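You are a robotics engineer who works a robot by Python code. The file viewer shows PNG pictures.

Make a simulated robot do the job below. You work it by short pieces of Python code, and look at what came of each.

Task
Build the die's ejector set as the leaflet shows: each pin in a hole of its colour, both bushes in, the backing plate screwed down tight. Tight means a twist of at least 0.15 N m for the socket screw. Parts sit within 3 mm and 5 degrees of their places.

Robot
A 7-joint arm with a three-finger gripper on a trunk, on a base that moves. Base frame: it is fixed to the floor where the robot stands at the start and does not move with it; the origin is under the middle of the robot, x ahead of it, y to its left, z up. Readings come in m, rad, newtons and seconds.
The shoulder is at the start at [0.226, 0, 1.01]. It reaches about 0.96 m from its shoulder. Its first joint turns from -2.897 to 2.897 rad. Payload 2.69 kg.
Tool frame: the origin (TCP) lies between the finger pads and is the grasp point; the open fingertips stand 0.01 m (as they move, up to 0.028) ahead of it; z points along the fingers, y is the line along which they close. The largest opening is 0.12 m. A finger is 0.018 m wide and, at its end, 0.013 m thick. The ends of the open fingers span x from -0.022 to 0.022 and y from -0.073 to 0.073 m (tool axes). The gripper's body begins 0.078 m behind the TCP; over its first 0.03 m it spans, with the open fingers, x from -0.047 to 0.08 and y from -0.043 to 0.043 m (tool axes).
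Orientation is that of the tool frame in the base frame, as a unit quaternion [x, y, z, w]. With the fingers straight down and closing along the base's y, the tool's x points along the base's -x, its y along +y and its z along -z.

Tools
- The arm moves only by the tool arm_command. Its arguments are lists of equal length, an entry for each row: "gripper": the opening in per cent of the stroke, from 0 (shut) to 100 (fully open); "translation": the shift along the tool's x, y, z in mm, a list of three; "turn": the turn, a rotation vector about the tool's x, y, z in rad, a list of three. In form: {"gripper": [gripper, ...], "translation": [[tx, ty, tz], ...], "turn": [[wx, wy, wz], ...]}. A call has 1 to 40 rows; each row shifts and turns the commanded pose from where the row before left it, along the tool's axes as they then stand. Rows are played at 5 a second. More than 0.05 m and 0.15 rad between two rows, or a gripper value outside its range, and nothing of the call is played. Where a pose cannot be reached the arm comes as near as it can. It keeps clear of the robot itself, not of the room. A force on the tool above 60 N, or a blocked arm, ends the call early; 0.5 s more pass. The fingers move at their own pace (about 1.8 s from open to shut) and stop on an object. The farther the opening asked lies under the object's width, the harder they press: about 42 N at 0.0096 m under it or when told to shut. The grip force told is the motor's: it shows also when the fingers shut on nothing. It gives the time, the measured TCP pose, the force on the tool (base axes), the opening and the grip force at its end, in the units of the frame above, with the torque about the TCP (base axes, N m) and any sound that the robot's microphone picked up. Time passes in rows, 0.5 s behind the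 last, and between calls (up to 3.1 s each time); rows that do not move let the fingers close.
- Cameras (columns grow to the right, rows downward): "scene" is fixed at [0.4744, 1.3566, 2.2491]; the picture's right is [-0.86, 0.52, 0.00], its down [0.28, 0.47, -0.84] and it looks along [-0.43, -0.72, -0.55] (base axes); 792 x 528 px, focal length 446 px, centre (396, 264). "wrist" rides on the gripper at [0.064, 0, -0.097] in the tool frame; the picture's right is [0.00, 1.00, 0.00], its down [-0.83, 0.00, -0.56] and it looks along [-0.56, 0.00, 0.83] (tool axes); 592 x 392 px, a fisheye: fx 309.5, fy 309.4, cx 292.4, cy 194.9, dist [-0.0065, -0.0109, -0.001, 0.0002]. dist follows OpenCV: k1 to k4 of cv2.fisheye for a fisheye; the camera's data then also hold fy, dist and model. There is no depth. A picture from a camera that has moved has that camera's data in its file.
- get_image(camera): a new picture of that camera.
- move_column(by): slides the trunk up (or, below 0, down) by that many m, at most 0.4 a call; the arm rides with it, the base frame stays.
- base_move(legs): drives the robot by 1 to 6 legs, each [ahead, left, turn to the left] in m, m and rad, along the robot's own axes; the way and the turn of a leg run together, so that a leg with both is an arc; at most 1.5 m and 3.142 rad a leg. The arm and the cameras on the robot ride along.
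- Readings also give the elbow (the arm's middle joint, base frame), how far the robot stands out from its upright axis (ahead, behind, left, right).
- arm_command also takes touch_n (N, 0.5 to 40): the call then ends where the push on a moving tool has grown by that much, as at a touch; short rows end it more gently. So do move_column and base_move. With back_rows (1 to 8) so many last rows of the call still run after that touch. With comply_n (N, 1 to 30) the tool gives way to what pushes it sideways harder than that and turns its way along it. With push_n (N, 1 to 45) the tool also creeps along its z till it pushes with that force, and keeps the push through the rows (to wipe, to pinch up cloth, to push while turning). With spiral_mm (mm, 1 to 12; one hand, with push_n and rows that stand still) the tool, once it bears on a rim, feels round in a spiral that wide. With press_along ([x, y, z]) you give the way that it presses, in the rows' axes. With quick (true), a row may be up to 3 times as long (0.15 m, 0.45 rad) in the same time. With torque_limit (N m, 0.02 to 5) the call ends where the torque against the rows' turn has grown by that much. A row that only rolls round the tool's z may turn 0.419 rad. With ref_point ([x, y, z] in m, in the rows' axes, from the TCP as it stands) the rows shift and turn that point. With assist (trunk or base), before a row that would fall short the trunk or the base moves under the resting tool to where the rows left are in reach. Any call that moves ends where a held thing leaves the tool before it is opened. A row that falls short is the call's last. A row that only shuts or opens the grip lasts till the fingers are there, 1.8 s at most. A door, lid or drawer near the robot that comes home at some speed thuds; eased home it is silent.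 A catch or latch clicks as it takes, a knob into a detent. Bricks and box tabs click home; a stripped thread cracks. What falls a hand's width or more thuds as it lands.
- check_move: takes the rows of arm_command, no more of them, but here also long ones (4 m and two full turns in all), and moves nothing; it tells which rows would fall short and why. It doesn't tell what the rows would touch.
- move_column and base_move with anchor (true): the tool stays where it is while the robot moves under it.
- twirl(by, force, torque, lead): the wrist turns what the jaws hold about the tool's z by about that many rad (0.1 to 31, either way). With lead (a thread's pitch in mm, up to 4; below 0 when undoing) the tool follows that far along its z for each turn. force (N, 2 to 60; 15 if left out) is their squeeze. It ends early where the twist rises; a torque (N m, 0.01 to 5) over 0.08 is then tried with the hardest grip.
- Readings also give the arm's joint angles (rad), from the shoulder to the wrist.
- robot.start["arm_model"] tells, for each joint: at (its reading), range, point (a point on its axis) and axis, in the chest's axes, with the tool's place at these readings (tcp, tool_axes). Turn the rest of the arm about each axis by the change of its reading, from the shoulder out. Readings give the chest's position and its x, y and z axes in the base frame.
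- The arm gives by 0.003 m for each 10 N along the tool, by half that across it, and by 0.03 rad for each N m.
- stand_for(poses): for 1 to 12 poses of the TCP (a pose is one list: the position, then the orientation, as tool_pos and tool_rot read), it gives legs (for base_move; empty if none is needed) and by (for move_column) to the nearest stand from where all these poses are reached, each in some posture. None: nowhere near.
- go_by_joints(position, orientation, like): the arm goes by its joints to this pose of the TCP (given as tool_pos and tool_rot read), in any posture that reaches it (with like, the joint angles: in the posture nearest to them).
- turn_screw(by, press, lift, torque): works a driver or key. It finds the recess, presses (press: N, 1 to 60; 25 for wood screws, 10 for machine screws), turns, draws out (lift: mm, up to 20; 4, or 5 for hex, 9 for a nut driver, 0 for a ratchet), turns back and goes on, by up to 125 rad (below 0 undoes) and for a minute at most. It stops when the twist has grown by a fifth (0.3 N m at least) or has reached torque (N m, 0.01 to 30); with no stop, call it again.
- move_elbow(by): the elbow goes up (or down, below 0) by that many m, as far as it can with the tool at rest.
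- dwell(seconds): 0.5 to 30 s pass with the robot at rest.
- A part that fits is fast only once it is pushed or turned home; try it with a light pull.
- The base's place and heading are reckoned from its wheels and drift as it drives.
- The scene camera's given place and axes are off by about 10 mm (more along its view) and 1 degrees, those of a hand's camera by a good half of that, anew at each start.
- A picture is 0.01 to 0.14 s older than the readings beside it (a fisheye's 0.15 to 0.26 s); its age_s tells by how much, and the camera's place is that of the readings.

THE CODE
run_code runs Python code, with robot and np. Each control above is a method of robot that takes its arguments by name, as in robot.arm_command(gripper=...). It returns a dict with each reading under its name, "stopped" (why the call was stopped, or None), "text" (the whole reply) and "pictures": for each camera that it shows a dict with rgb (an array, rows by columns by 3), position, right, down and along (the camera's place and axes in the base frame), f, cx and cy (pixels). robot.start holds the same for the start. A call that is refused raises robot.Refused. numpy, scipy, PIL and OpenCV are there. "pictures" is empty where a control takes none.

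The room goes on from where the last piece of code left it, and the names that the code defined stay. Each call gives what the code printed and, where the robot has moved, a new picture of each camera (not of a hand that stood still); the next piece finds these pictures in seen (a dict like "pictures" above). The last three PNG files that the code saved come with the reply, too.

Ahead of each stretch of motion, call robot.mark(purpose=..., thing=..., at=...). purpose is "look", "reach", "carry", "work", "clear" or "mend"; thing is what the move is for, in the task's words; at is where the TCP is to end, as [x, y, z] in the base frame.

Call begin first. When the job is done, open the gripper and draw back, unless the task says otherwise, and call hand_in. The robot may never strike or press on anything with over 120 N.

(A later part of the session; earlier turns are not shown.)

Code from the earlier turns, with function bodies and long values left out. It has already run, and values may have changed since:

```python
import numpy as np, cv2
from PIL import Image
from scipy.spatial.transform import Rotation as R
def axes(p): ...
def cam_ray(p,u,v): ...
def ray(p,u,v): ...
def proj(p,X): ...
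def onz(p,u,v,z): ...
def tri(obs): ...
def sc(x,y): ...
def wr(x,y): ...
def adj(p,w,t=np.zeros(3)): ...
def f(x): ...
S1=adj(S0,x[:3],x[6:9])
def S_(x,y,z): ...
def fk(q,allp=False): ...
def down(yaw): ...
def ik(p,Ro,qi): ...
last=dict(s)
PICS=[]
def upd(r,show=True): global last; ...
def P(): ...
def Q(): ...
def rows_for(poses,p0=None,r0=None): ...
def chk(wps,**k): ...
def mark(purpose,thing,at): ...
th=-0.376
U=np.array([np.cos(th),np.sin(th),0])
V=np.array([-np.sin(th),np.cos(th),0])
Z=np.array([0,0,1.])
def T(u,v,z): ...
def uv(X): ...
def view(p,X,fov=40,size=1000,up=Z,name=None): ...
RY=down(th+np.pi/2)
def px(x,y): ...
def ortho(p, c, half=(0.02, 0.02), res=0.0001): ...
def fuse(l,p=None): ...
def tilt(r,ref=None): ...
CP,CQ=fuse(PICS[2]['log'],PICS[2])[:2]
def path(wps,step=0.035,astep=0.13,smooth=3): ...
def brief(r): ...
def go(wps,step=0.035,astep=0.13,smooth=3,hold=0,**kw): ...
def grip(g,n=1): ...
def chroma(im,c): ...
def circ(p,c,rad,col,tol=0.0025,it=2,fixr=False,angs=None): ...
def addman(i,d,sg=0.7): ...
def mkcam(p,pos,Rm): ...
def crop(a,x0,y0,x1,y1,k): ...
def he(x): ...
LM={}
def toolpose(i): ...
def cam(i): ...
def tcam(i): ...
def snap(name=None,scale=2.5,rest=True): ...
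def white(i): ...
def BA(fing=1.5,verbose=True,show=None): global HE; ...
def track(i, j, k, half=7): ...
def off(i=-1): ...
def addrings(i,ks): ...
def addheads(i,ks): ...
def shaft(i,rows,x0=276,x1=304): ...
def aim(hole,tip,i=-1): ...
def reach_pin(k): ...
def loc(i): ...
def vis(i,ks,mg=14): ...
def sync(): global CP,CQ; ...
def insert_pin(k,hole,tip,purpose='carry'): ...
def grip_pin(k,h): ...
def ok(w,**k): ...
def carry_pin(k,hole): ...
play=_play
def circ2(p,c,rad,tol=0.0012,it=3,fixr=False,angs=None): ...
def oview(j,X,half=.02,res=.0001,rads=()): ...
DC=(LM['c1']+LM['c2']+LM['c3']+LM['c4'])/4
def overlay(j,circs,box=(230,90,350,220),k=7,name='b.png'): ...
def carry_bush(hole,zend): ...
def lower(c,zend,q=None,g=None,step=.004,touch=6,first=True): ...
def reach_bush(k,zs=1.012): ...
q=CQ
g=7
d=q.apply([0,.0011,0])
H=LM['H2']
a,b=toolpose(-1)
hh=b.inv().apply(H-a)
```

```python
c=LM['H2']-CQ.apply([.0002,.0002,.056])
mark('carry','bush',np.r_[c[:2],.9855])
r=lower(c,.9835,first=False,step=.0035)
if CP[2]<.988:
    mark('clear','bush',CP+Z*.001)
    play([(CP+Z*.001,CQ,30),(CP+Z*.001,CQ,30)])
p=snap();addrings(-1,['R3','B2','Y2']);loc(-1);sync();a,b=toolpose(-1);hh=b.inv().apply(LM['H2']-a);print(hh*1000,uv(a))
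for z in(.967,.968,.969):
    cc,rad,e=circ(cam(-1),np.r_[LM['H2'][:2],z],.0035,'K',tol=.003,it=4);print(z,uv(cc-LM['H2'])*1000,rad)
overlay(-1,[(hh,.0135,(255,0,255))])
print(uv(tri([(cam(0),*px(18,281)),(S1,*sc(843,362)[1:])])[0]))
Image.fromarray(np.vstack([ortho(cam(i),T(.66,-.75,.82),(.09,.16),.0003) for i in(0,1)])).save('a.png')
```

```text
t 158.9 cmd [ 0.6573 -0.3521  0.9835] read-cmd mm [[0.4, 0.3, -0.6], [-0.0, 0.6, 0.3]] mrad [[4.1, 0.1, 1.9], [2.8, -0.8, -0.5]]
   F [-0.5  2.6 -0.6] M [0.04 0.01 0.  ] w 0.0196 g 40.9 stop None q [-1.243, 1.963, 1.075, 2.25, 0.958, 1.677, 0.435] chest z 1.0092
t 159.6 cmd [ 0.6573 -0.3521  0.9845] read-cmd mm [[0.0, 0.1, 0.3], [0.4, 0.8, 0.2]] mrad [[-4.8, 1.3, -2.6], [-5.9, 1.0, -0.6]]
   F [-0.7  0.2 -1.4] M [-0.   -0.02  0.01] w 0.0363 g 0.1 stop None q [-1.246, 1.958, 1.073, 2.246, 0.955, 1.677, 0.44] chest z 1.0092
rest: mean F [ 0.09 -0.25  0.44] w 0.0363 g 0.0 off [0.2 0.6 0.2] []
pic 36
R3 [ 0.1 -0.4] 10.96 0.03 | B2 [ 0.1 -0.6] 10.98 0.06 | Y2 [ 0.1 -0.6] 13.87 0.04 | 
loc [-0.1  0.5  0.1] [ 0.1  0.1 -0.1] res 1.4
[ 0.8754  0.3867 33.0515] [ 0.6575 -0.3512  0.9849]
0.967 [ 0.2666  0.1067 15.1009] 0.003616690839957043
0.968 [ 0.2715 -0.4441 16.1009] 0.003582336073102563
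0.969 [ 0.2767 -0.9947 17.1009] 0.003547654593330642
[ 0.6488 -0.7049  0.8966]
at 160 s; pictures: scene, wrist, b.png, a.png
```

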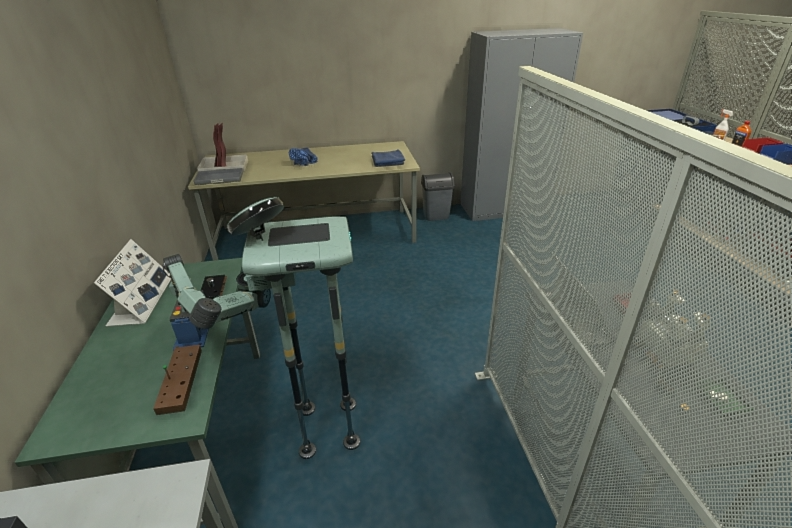

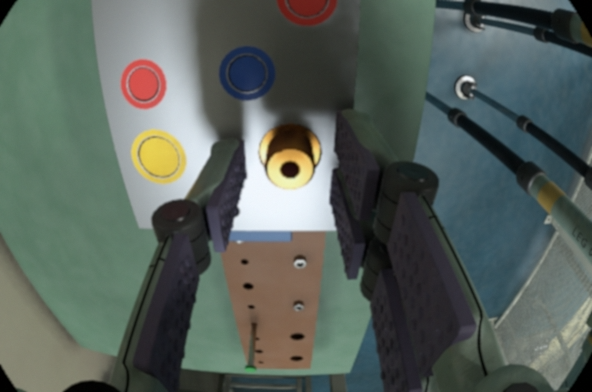

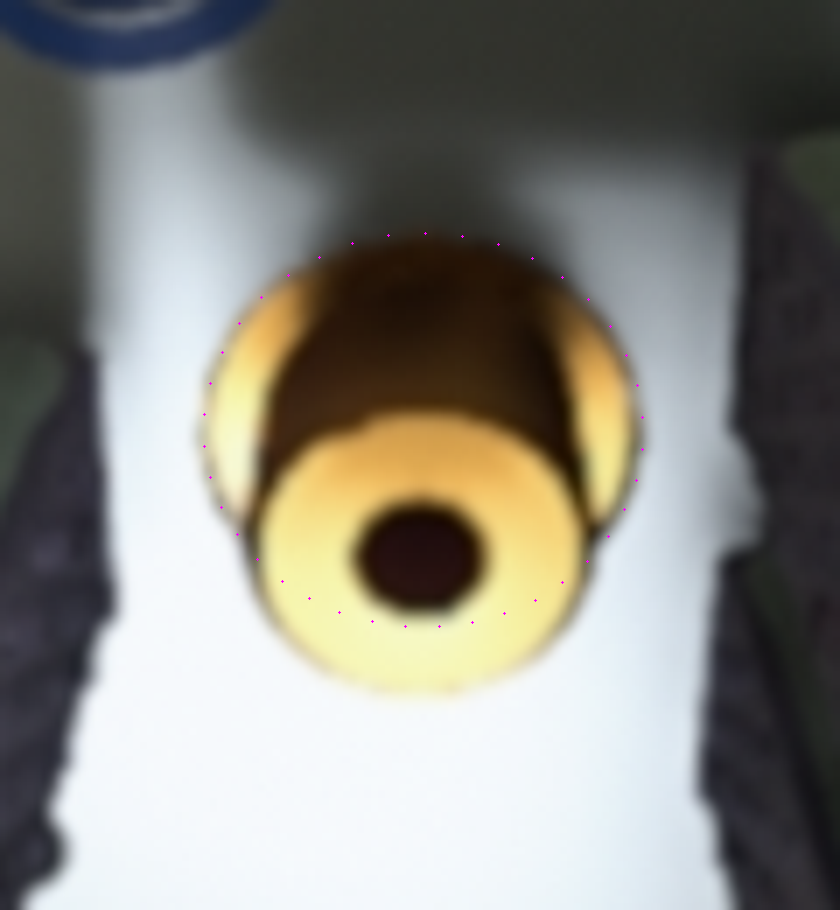

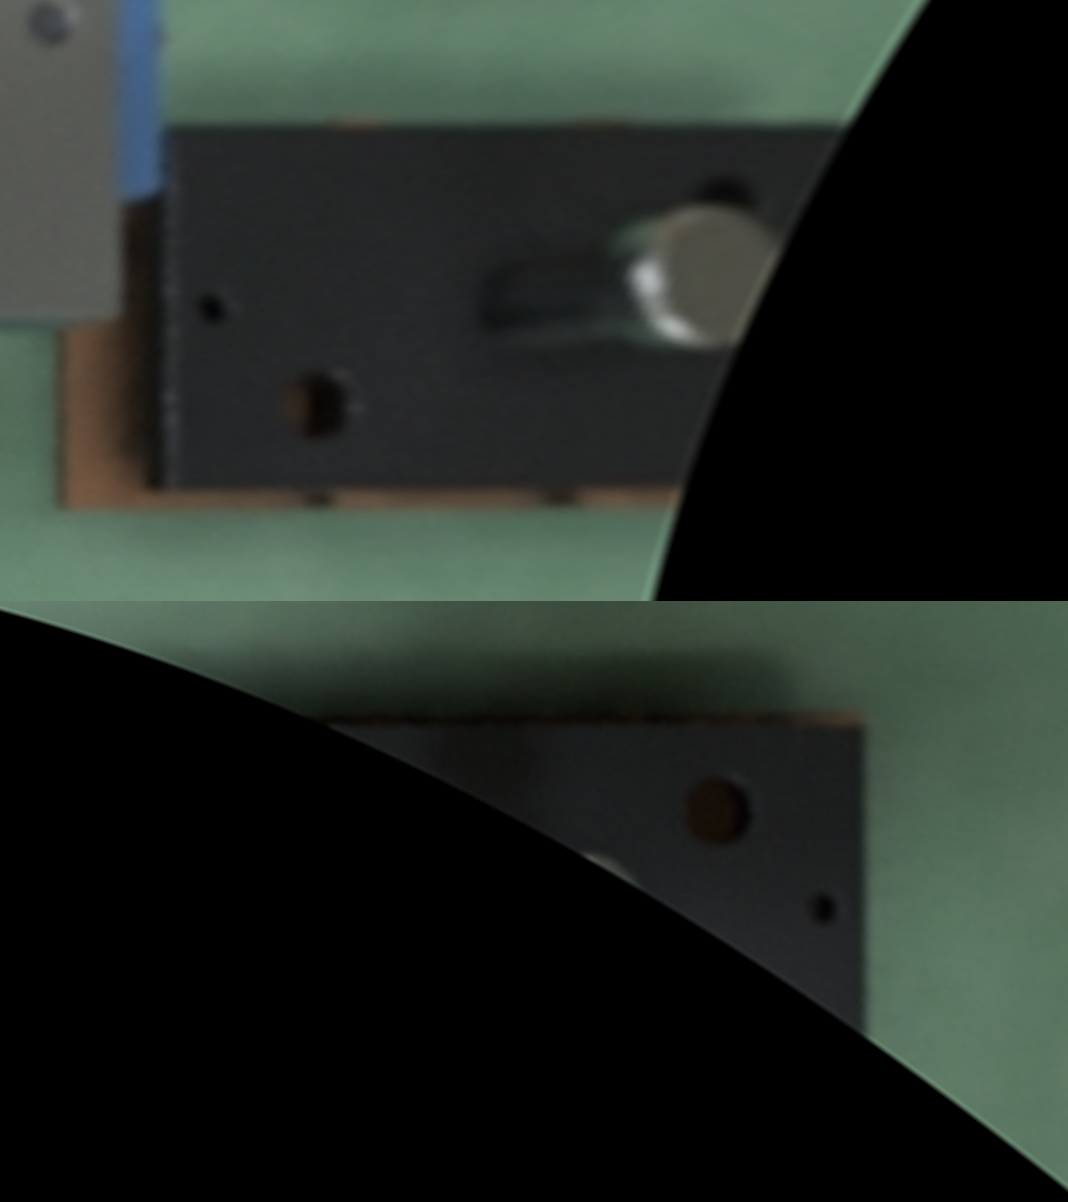

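```python
RP=down(th+np.radians(25));PC=T(.658,-.745,.82)
mark('reach','backing plate',PC+Z*.05)
go([(np.r_[CP[:2],1.025],CQ,30,.02),(T(.66,-.62,1.025),R.concatenate([RP,RP,RP,RY]).mean(),55,.04),(T(.658,-.745,.965),RP,55,.03)])
p=snap('a.png');IP=len(PICS)-1
Image.fromarray(np.clip(ortho(cam(-1),PC,(.07,.13),.0002)*1.8,0,255).astype(np.uint8)).save('b.png')
```

```text
t 163.8 cmd [ 0.658 -0.745  0.965] read-cmd mm [[1.3, -0.5, -2.8], [2.4, 0.4, -2.4]] mrad [[0.8, -1.8, 3.7], [1.9, -3.9, 4.9]]
   F [-0.1  0.5 -0.3] M [ 0.01 -0.02  0.05] w 0.0666 g 0.0 stop None q [0.042, 1.925, 1.414, 1.634, 1.208, 1.698, 0.974] chest z 1.0106
rest: mean F [-0.26  0.08 -0.2 ] w 0.0666 g 0.0 off [ 1.6 -0.3 -2.3] []
pic 37
at 164 s; pictures: scene, wrist, a.png, b.png
```

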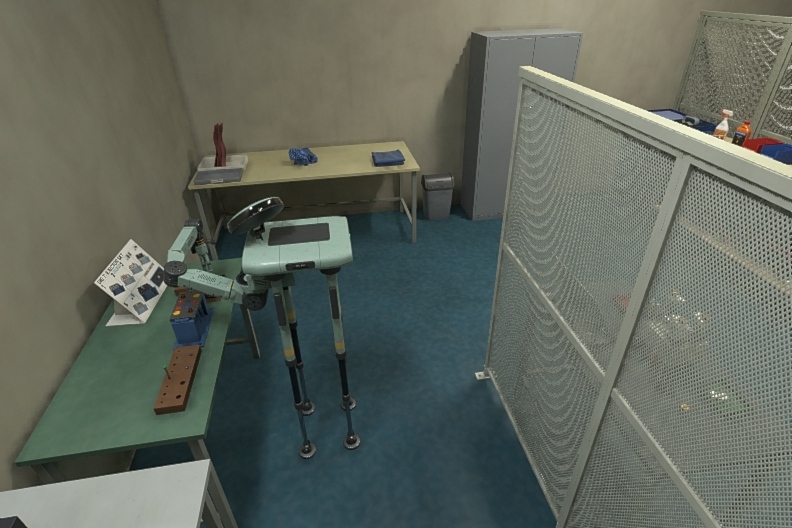

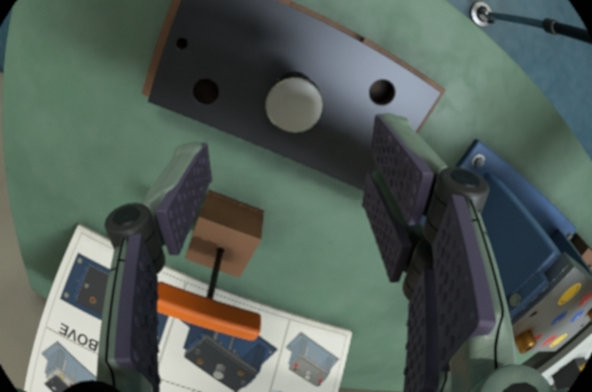

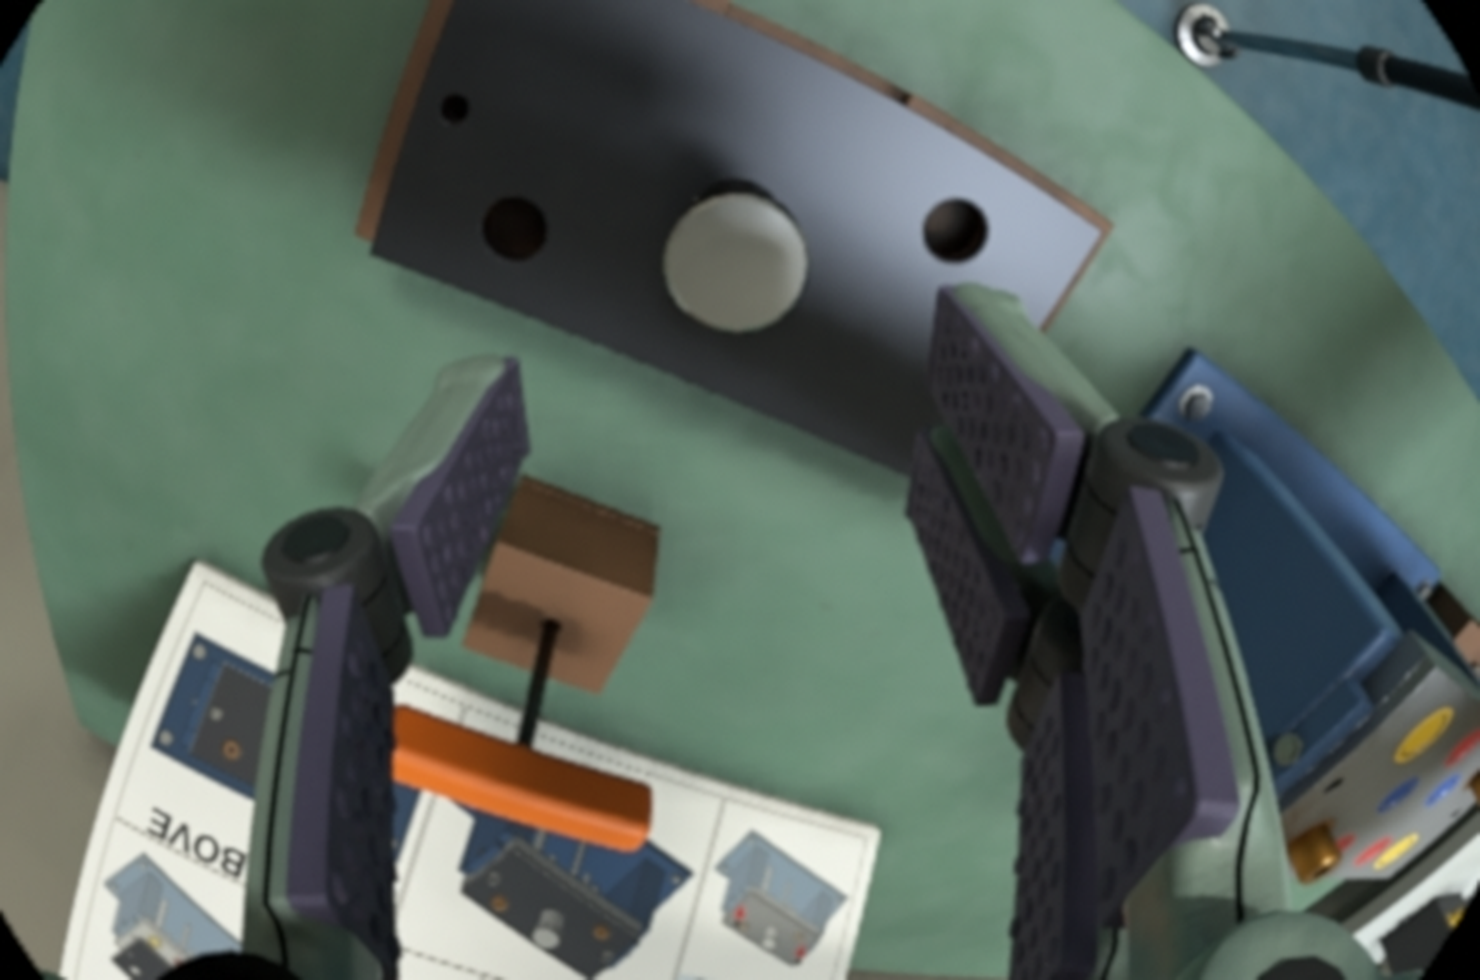

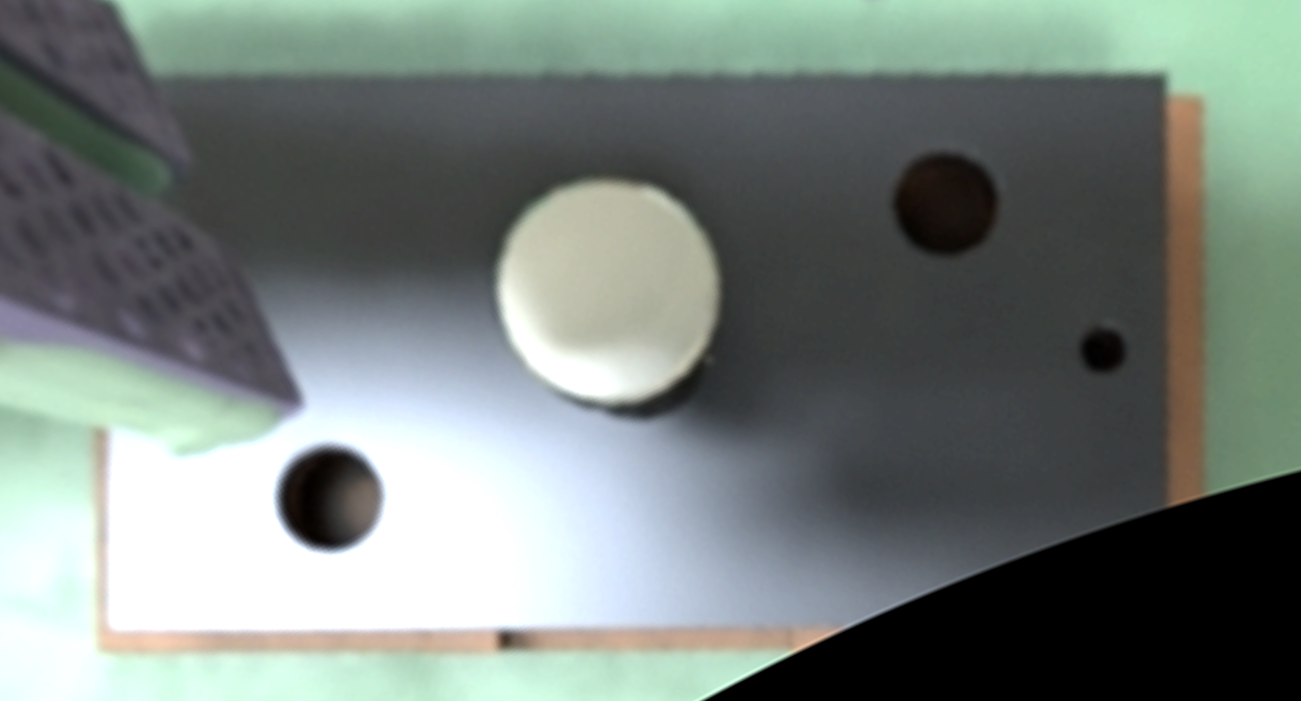

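```python
c_=cam(IP);DH=LM['H1']-LM['H2'];print('die holes',uv(DH),np.linalg.norm(DH))
for z in(.82,.8215,.823):
    a1=circ(c_,onz(c_,*px(515,229),z),.0105,'K',it=3);a2=circ(c_,onz(c_,*px(955,230),z),.0105,'K',it=3);a3=circ(c_,onz(c_,*px(455,108),z),.0045,'K',it=3)
    print(z,uv(a1[0]),a1[1:],uv(a2[0]),a2[1:],uv(a1[0]-a2[0]),np.linalg.norm(a1[0]-a2[0]),uv((a1[0]+a2[0])/2),uv(a3[0]),a3[1])
print(uv(tri([(c_,*px(515,229)),(cam(1),*px(317,64))])[0]),uv(tri([(c_,*px(955,230)),(cam(0),*px(107,191))])[0]))
for z in(.86,.865,.87,.875):
    a=circ(c_,onz(c_,*px(735,262),z),.018,'W',it=3);print(z,uv(a[0]),a[1:],uv(onz(cam(0),*px(14,281),z)))
Image.fromarray(np.clip(view(cam(0),T(.658,-.742,.85),16,800)*1.6,0,255).astype(np.uint8)).save('a.png')
print('key hole',[ (uv(x),e) for x,e in [tri([(c_,*px(551,625)),(cam(1),*px(536,260)),(cam(0),*px(109,497))])]])
Image.fromarray(np.hstack([view(cam(j),T(.818,-.743,.89),f_,640) for j,f_ in((IP,36),(1,28),(0,17))])).save('b.png')
```

```text
die holes [ 0.0583 -0.1215  0.    ] 0.1347725324012479
0.82 [ 0.6873 -0.804   0.82  ] (np.float64(0.010213215509898583), np.float64(0.11623525717050984)) [ 0.6283 -0.6809  0.82  ] (np.float64(0.010502070744498259), np.float64(0.07001485849972616)) [ 0.059  -0.1231  0.    ] 0.1365228051171636 [ 0.6578 -0.7425  0.82  ] [ 0.658  -0.8356  0.82  ] 0.004266012283051131
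0.8215 [ 0.6867 -0.8038  0.8215] (np.float64(0.010146860141623467), np.float64(0.11177186352402103)) [ 0.6282 -0.6815  0.8215] (np.float64(0.010435634491238978), np.float64(0.07012259877444939)) [ 0.0586 -0.1223  0.    ] 0.13563295836984504 [ 0.6575 -0.7427  0.8215] [ 0.6577 -0.8352  0.8215] 0.004238352710431076
0.823 [ 0.6862 -0.8036  0.823 ] (np.float64(0.010078694188554074), np.float64(0.11361022856863259)) [ 0.628  -0.6821  0.823 ] (np.float64(0.010366840710058814), np.float64(0.07151561998723112)) [ 0.0582 -0.1215  0.    ] 0.1347416749130574 [ 0.6571 -0.7428  0.823 ] [ 0.6573 -0.8348  0.823 ] 0.0042106159222292045
[ 0.6866 -0.8038  0.8224] [ 0.6276 -0.6827  0.8236]
0.86 [ 0.6591 -0.7426  0.86  ] (np.float64(0.018285257062254964), np.float64(0.1720289907530129)) [ 0.6582 -0.7488  0.86  ]
0.865 [ 0.6577 -0.7434  0.865 ] (np.float64(0.017806113476203544), np.float64(0.16668224945176074)) [ 0.6572 -0.7421  0.865 ]
0.87 [ 0.6563 -0.7441  0.87  ] (np.float64(0.01732474638530742), np.float64(0.16984954837771152)) [ 0.6561 -0.7355  0.87  ]
0.875 [ 0.6549 -0.7449  0.875 ] (np.float64(0.016844576283146506), np.float64(0.1672616255177231)) [ 0.6551 -0.7289  0.875 ]
key hole [(array([ 0.8171, -0.7426,  0.8444]), [1.28, 0.92, 1.51])]
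at 164 s; pictures: a.png, b.png
```

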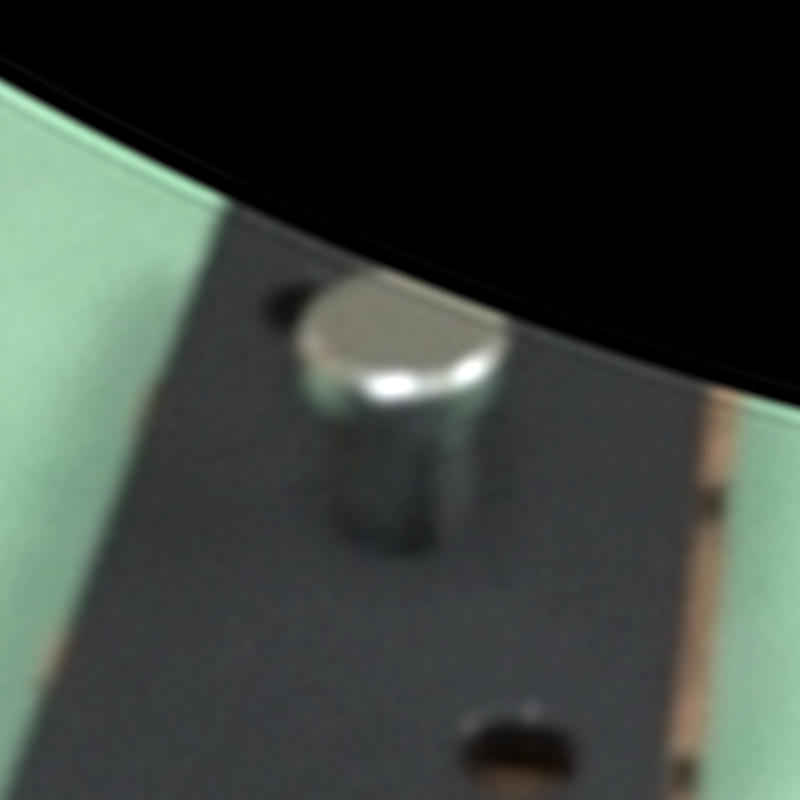

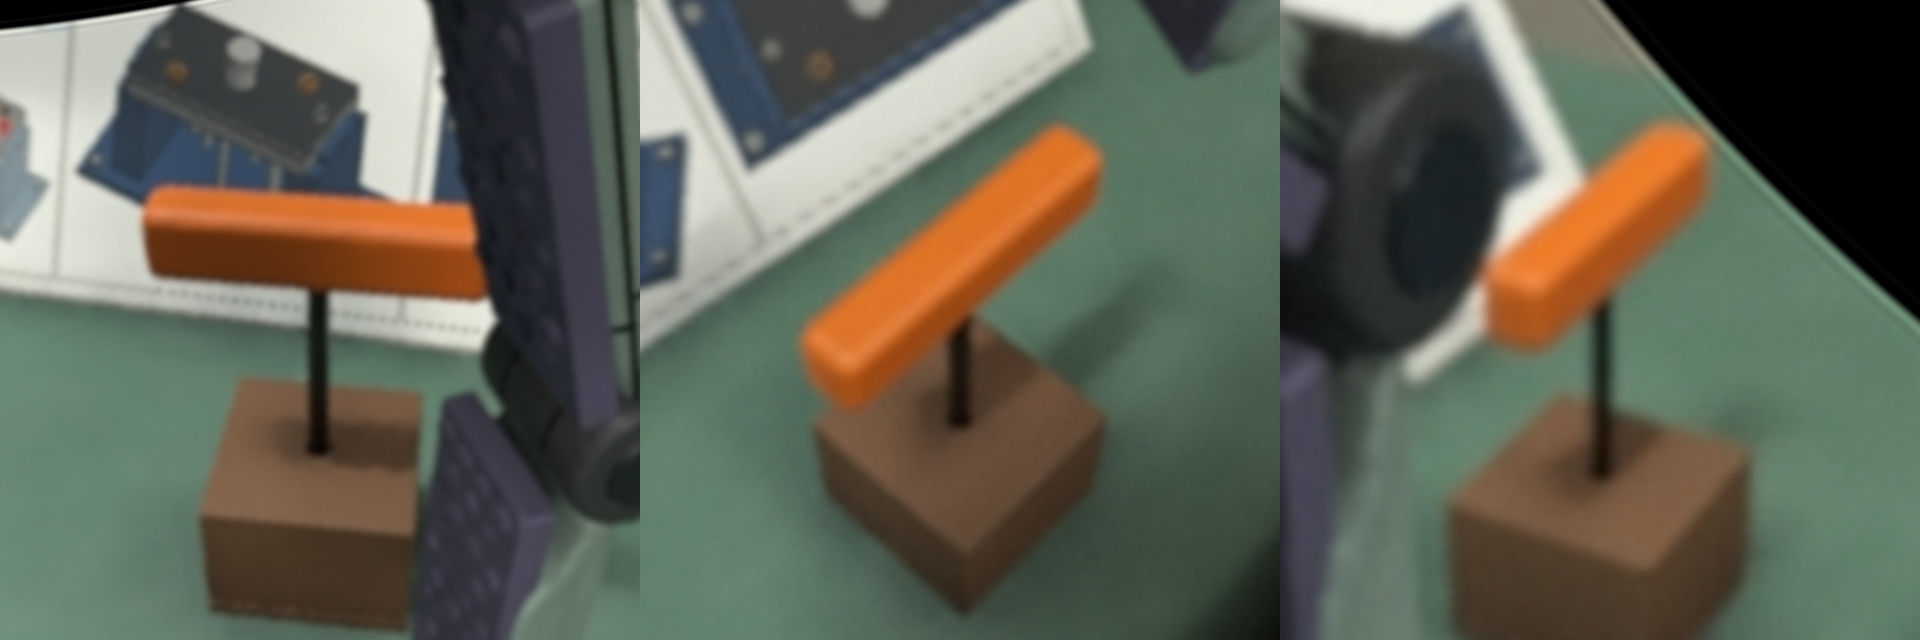

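```python
PC=T(.6571,-.7428,.823);sync();t=PC+Z*.046
mark('reach','backing plate',t)
go([(t+Z*.04,RP,50,.025),(t,RP,50,.016)])
def plate_in_tool(j,zguess,ctr=(0,0)):
    # both bush holes of the plate, in a level frame at the tool's place; the depth from their known spacing
    a,b=toolpose(j);c_=cam(j);z=a[2]-zguess;C=a+b.apply([ctr[0],ctr[1],zguess]);hs=[np.r_[(C+DH/2)[:2],z],np.r_[(C-DH/2)[:2],z]]
    for it in range(2):
        o=[circ2(c_,h_,.0103,tol=.003 if it==0 else .001,fixr=it==0) for h_ in hs];sc_=np.linalg.norm(DH)/np.linalg.norm(o[0][0]-o[1][0])
        hs=[c_['position']+(x[0]-c_['position'])*sc_ for x in o]
    print([(round(x[1],5),round(x[2],2),x[3]) for x in o]);d=hs[0]-hs[1];C=(hs[0]+hs[1])/2;yaw=np.arctan2(np.cross(DH,d)[2],DH@d)
    print('plate centre',uv(C),'in tool',b.inv().apply(C-a)*1000,'yaw err',yaw)
    return C,yaw,hs
p=snap('a.png');C,yaw,hs=plate_in_tool(-1,.046)
```

```text
t 166.0 cmd [ 0.6571 -0.7428  0.869 ] read-cmd mm [[1.1, 1.5, 1.3], [-0.1, 0.6, -1.1]] mrad [[2.1, 5.3, 5.7], [2.2, 3.5, 2.9]]
   F [-0.9 -0.2 -0.1] M [-0.01 -0.01  0.  ] w 0.0601 g 0.0 stop None q [0.023, 1.81, 1.534, 1.747, 1.325, 1.566, 0.929] chest z 1.0106
rest: mean F [-0.4   0.12 -0.01] w 0.0601 g 0.0 off [0.9 1.  0.4] []
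pic 38
[(np.float64(0.01014), np.float64(0.13), 72), (np.float64(0.0104), np.float64(0.07), 58)]
plate centre [ 0.658  -0.7427  0.8239] in tool [ 0.188  -0.8426 45.4595] yaw err -5.064588898713285e-05
at 167 s; pictures: scene, wrist, a.png
```

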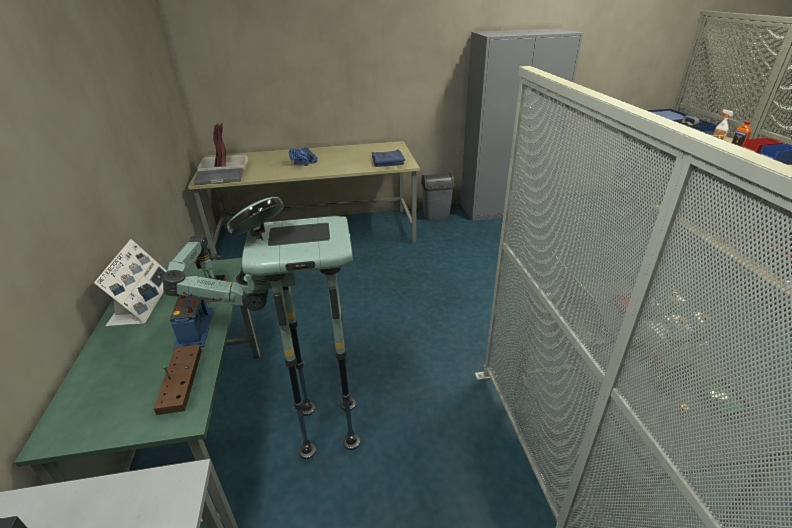

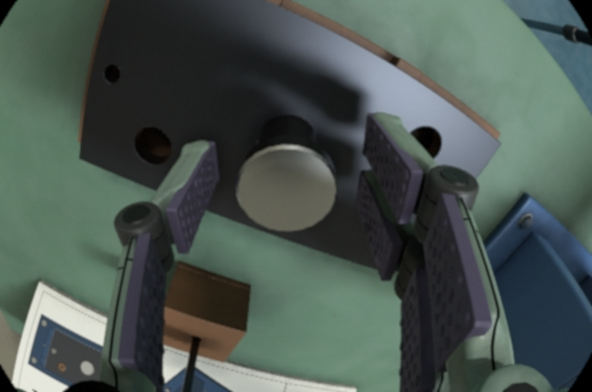

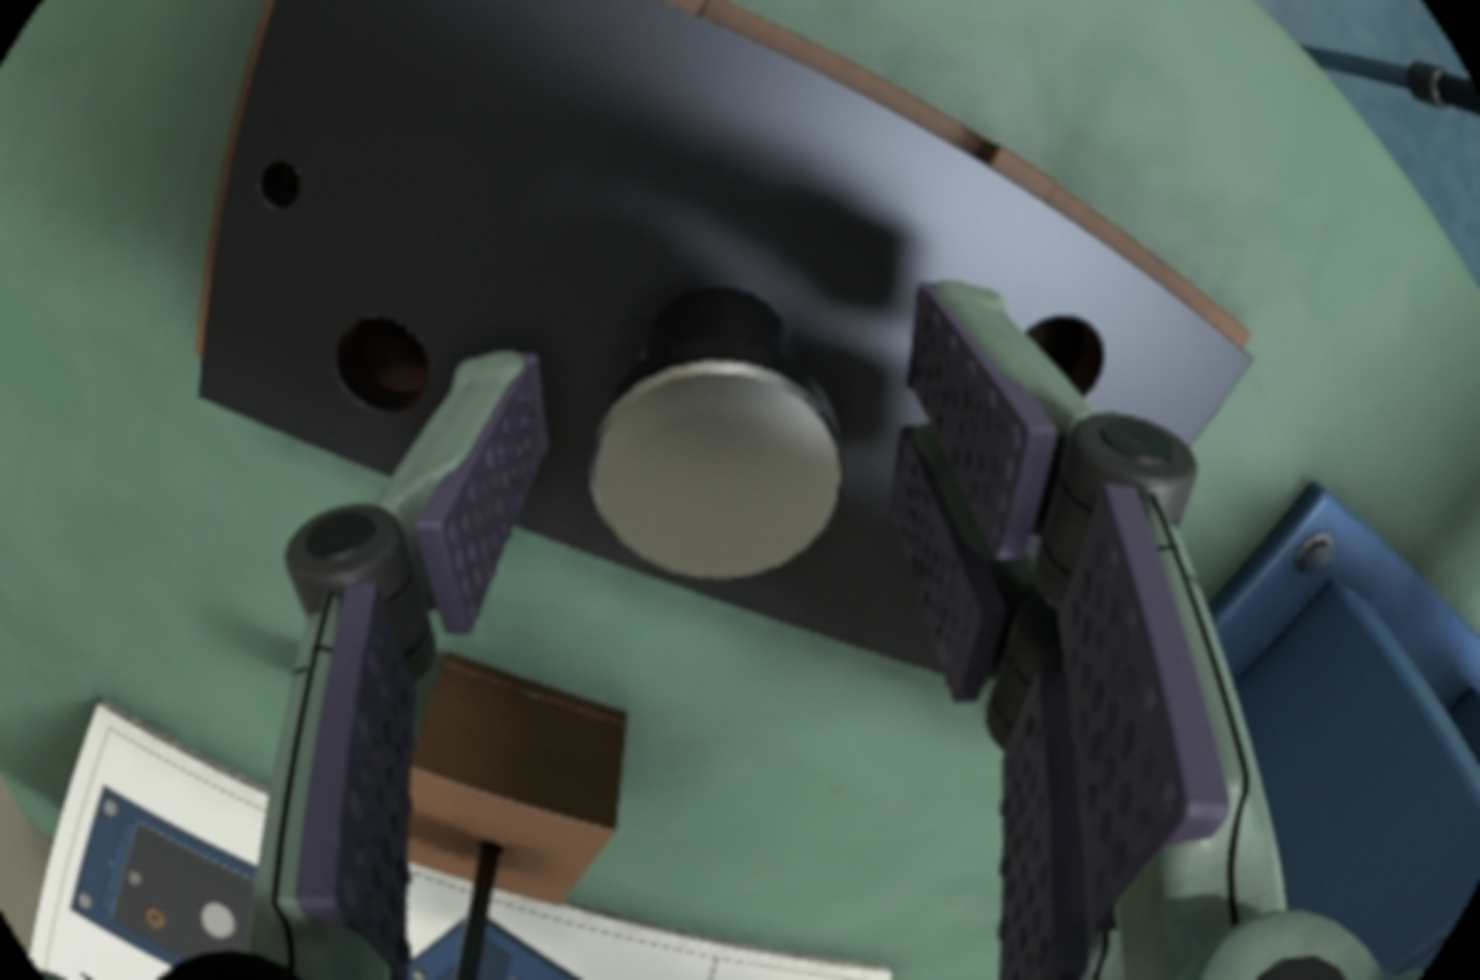

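```python
sync();q=CQ;d=q.apply([0,-.001,0])
play([(CP+d,q,50),(CP+d,q,0)])
mark('carry','backing plate',DC+Z*.06)
a=CP.copy()
go([(a+Z*.02,q,0,.008),(a+Z*.10,q,0,.025)])
p=snap('a.png');C,yaw,hs=plate_in_tool(-1,.046)
```

```text
t 167.8 cmd [ 0.6585 -0.7428  0.8693] read-cmd mm [[-1.7, -1.0, -0.0], [-1.4, -0.4, -1.0]] mrad [[0.0, 0.6, 0.6], [0.3, 0.7, -0.2]]
   F [-1.5  0.9  0.4] M [-0.51 -0.21  0.05] w 0.0342 g 41.9 stop None q [0.026, 1.81, 1.534, 1.742, 1.323, 1.567, 0.929] chest z 1.0106
t 170.5 cmd [ 0.6585 -0.7428  0.9693] read-cmd mm [[-1.1, -2.2, -1.4], [-2.7, -3.0, -1.5]] mrad [[1.8, 1.3, 0.6], [1.6, 0.1, -1.2]]
   F [ -0.4  -0.3 -18.8] M [ 0.    0.04 -0.01] w 0.0342 g 41.5 stop None q [0.042, 1.932, 1.403, 1.634, 1.192, 1.707, 0.969] chest z 1.0104
rest: mean F [  0.03  -0.38 -19.56] w 0.0342 g 41.8 off [-0.8 -1.4 -0.9] []
pic 39
[(np.float64(0.01041), np.float64(0.07), 59), (np.float64(0.01066), np.float64(0.07), 68)]
plate centre [ 0.6581 -0.7439  0.9223] in tool [-0.5552  0.1648 46.1058] yaw err -0.0025300523142232603
at 171 s; pictures: scene, wrist, a.png
```

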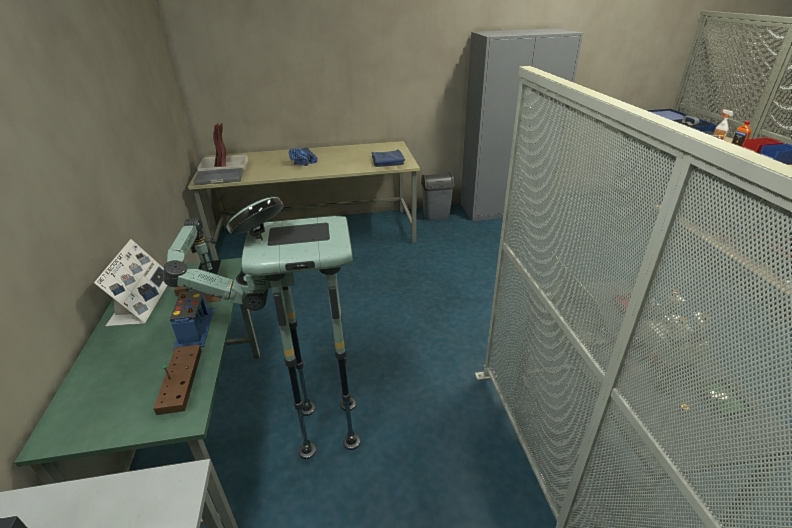

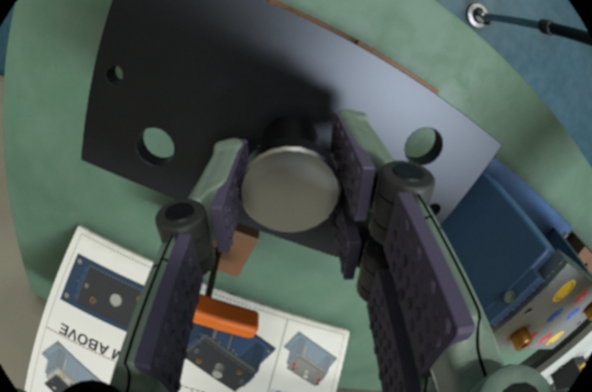

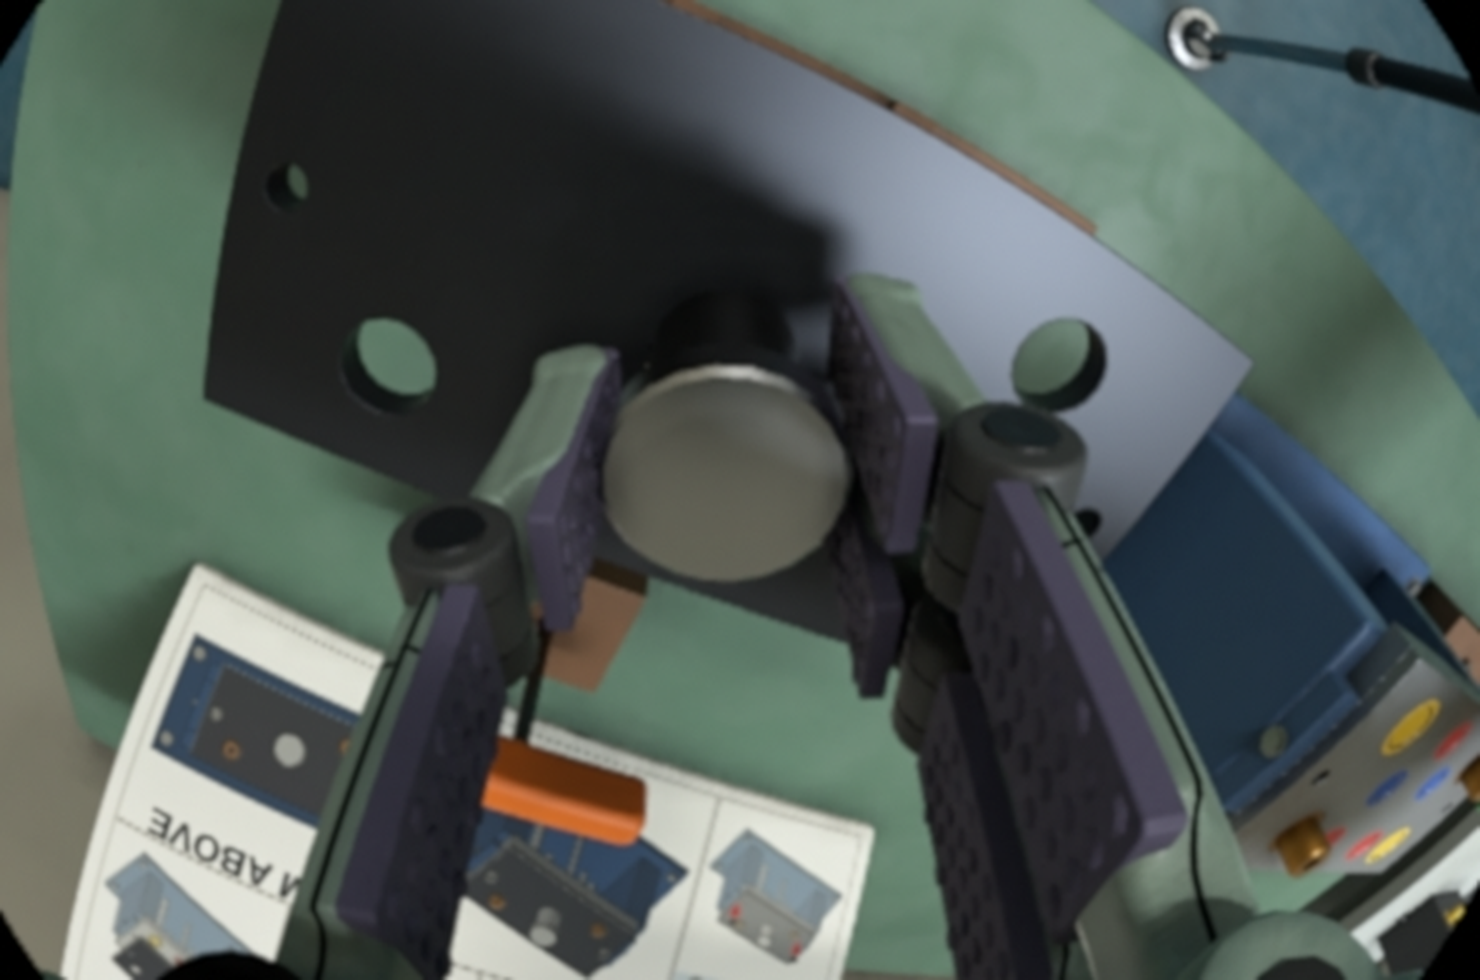

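```python
sync();ptool=CQ.inv().apply(C-CP);q=R.from_euler('z',-yaw)*CQ
HC=(LM['H1']+LM['H2'])/2+U*.0003
t=HC-q.apply(ptool);print(uv(t))
mark('carry','backing plate',np.r_[t[:2],1.008])
go([(np.r_[(CP+V*.01)[:2],1.025],q,0,.025),(np.r_[(CP+V*.055)[:2],1.052],q,0,.028),(np.r_[t[:2],1.046],q,0,.03),(np.r_[t[:2],1.0275],q,0,.007)])
p=snap('a.png');C,yaw,hs=plate_in_tool(-1,.046)
print(uv(C-HC)*1000)
Image.fromarray(np.clip(np.hstack([oview(-1,np.r_[LM[k][:2],.9678],.02,.00007,[.009,.0035]) for k in('H2','H1')])*1.8,0,255).astype(np.uint8)).save('b.png')
```

```text
[ 0.6863 -0.4135  0.998 ]
t 175.0 cmd [ 0.6863 -0.4135  1.0275] read-cmd mm [[0.1, 0.5, -1.4], [0.2, 0.2, -1.4]] mrad [[-1.2, -0.5, -0.9], [-0.7, 0.4, -2.0]]
   F [  0.3  -0.2 -19.3] M [-0.01  0.01 -0.02] w 0.0342 g 41.5 stop None q [-0.942, 1.923, 1.035, 2.068, 0.984, 1.834, 1.398] chest z 1.0099
rest: mean F [  0.18  -0.06 -19.37] w 0.0342 g 41.7 off [ 0.1  0.6 -0.6] []
pic 40
[(np.float64(0.01011), np.float64(0.18), 68), (np.float64(0.01037), np.float64(0.14), 71)]
plate centre [ 0.687  -0.4124  0.9814] in tool [-0.6632  0.0153 45.7555] yaw err -0.0009755027220287811
[ 0.4864  0.5534 29.5059]
at 176 s; pictures: scene, wrist, a.png, b.png
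```

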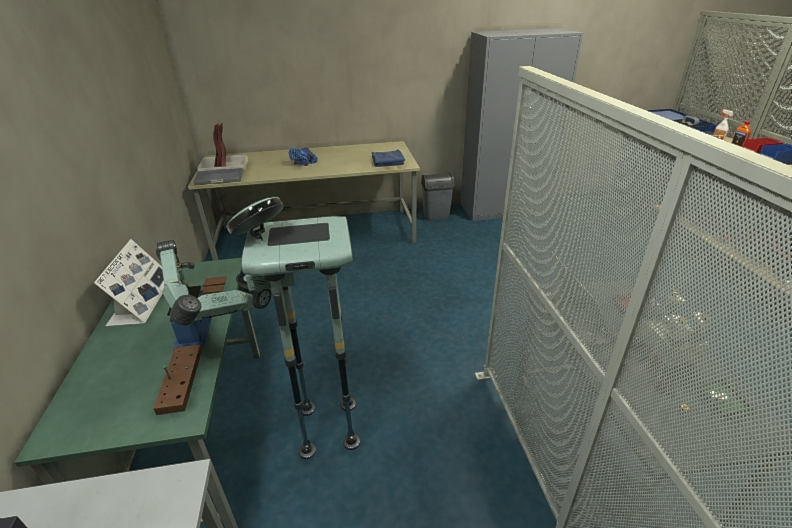

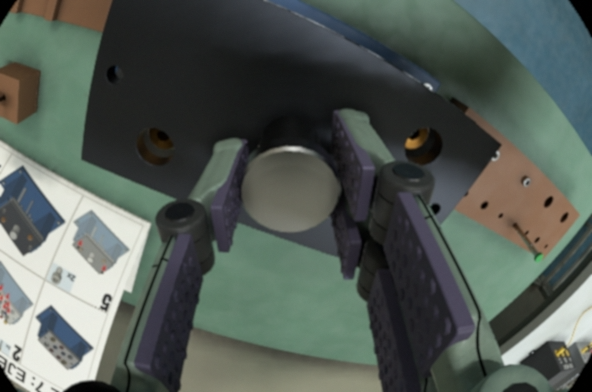

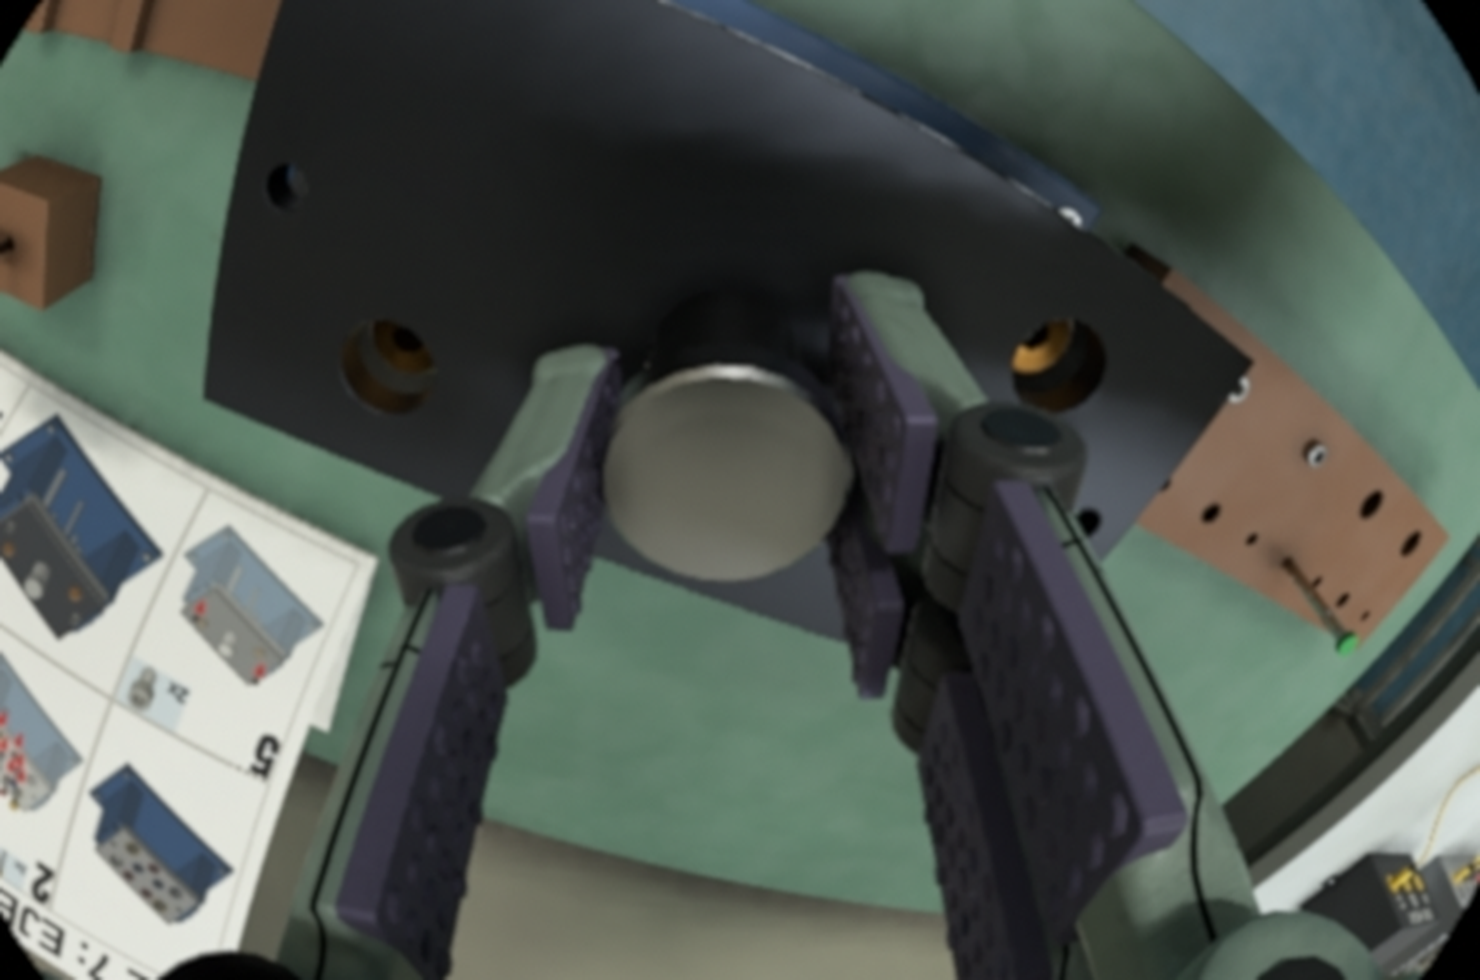

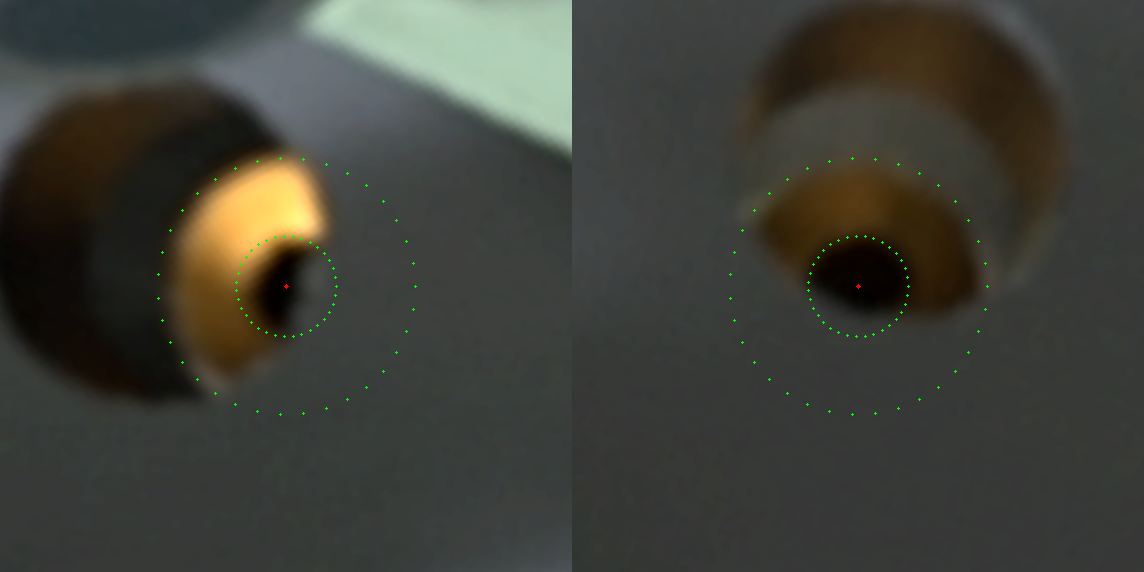

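```python
sync();c=CP+T(-.0006,-.0009,0)
r=lower(c,1.003,step=.002,touch=12)
p=snap('a.png');C,yaw,hs=plate_in_tool(-1,.046)
```

```text
t 178.5 cmd [ 0.686  -0.4137  1.003 ] read-cmd mm [[-0.8, -1.1, 4.6], [-0.1, -0.1, 4.3]] mrad [[2.0, 1.0, 0.9], [0.8, -0.2, -0.7]]
   F [ 1.2  2.2 -9.5] M [-0.42 -0.21 -0.05] w 0.0342 g 41.9 stop None q [-0.944, 1.897, 1.066, 2.108, 1.016, 1.806, 1.386] chest z 1.0109
rest: mean F [ 1.59 -0.38 -9.07] w 0.0342 g 42.0 off [-0.5 -0.6  4.4] []
pic 41
[(np.float64(0.01041), np.float64(0.24), 48), (np.float64(0.01048), np.float64(0.19), 53)]
plate centre [ 0.6865 -0.413   0.9617] in tool [-1.0168  0.2811 46.0453] yaw err 0.00038085530494254294
at 179 s; pictures: scene, wrist, a.png
```

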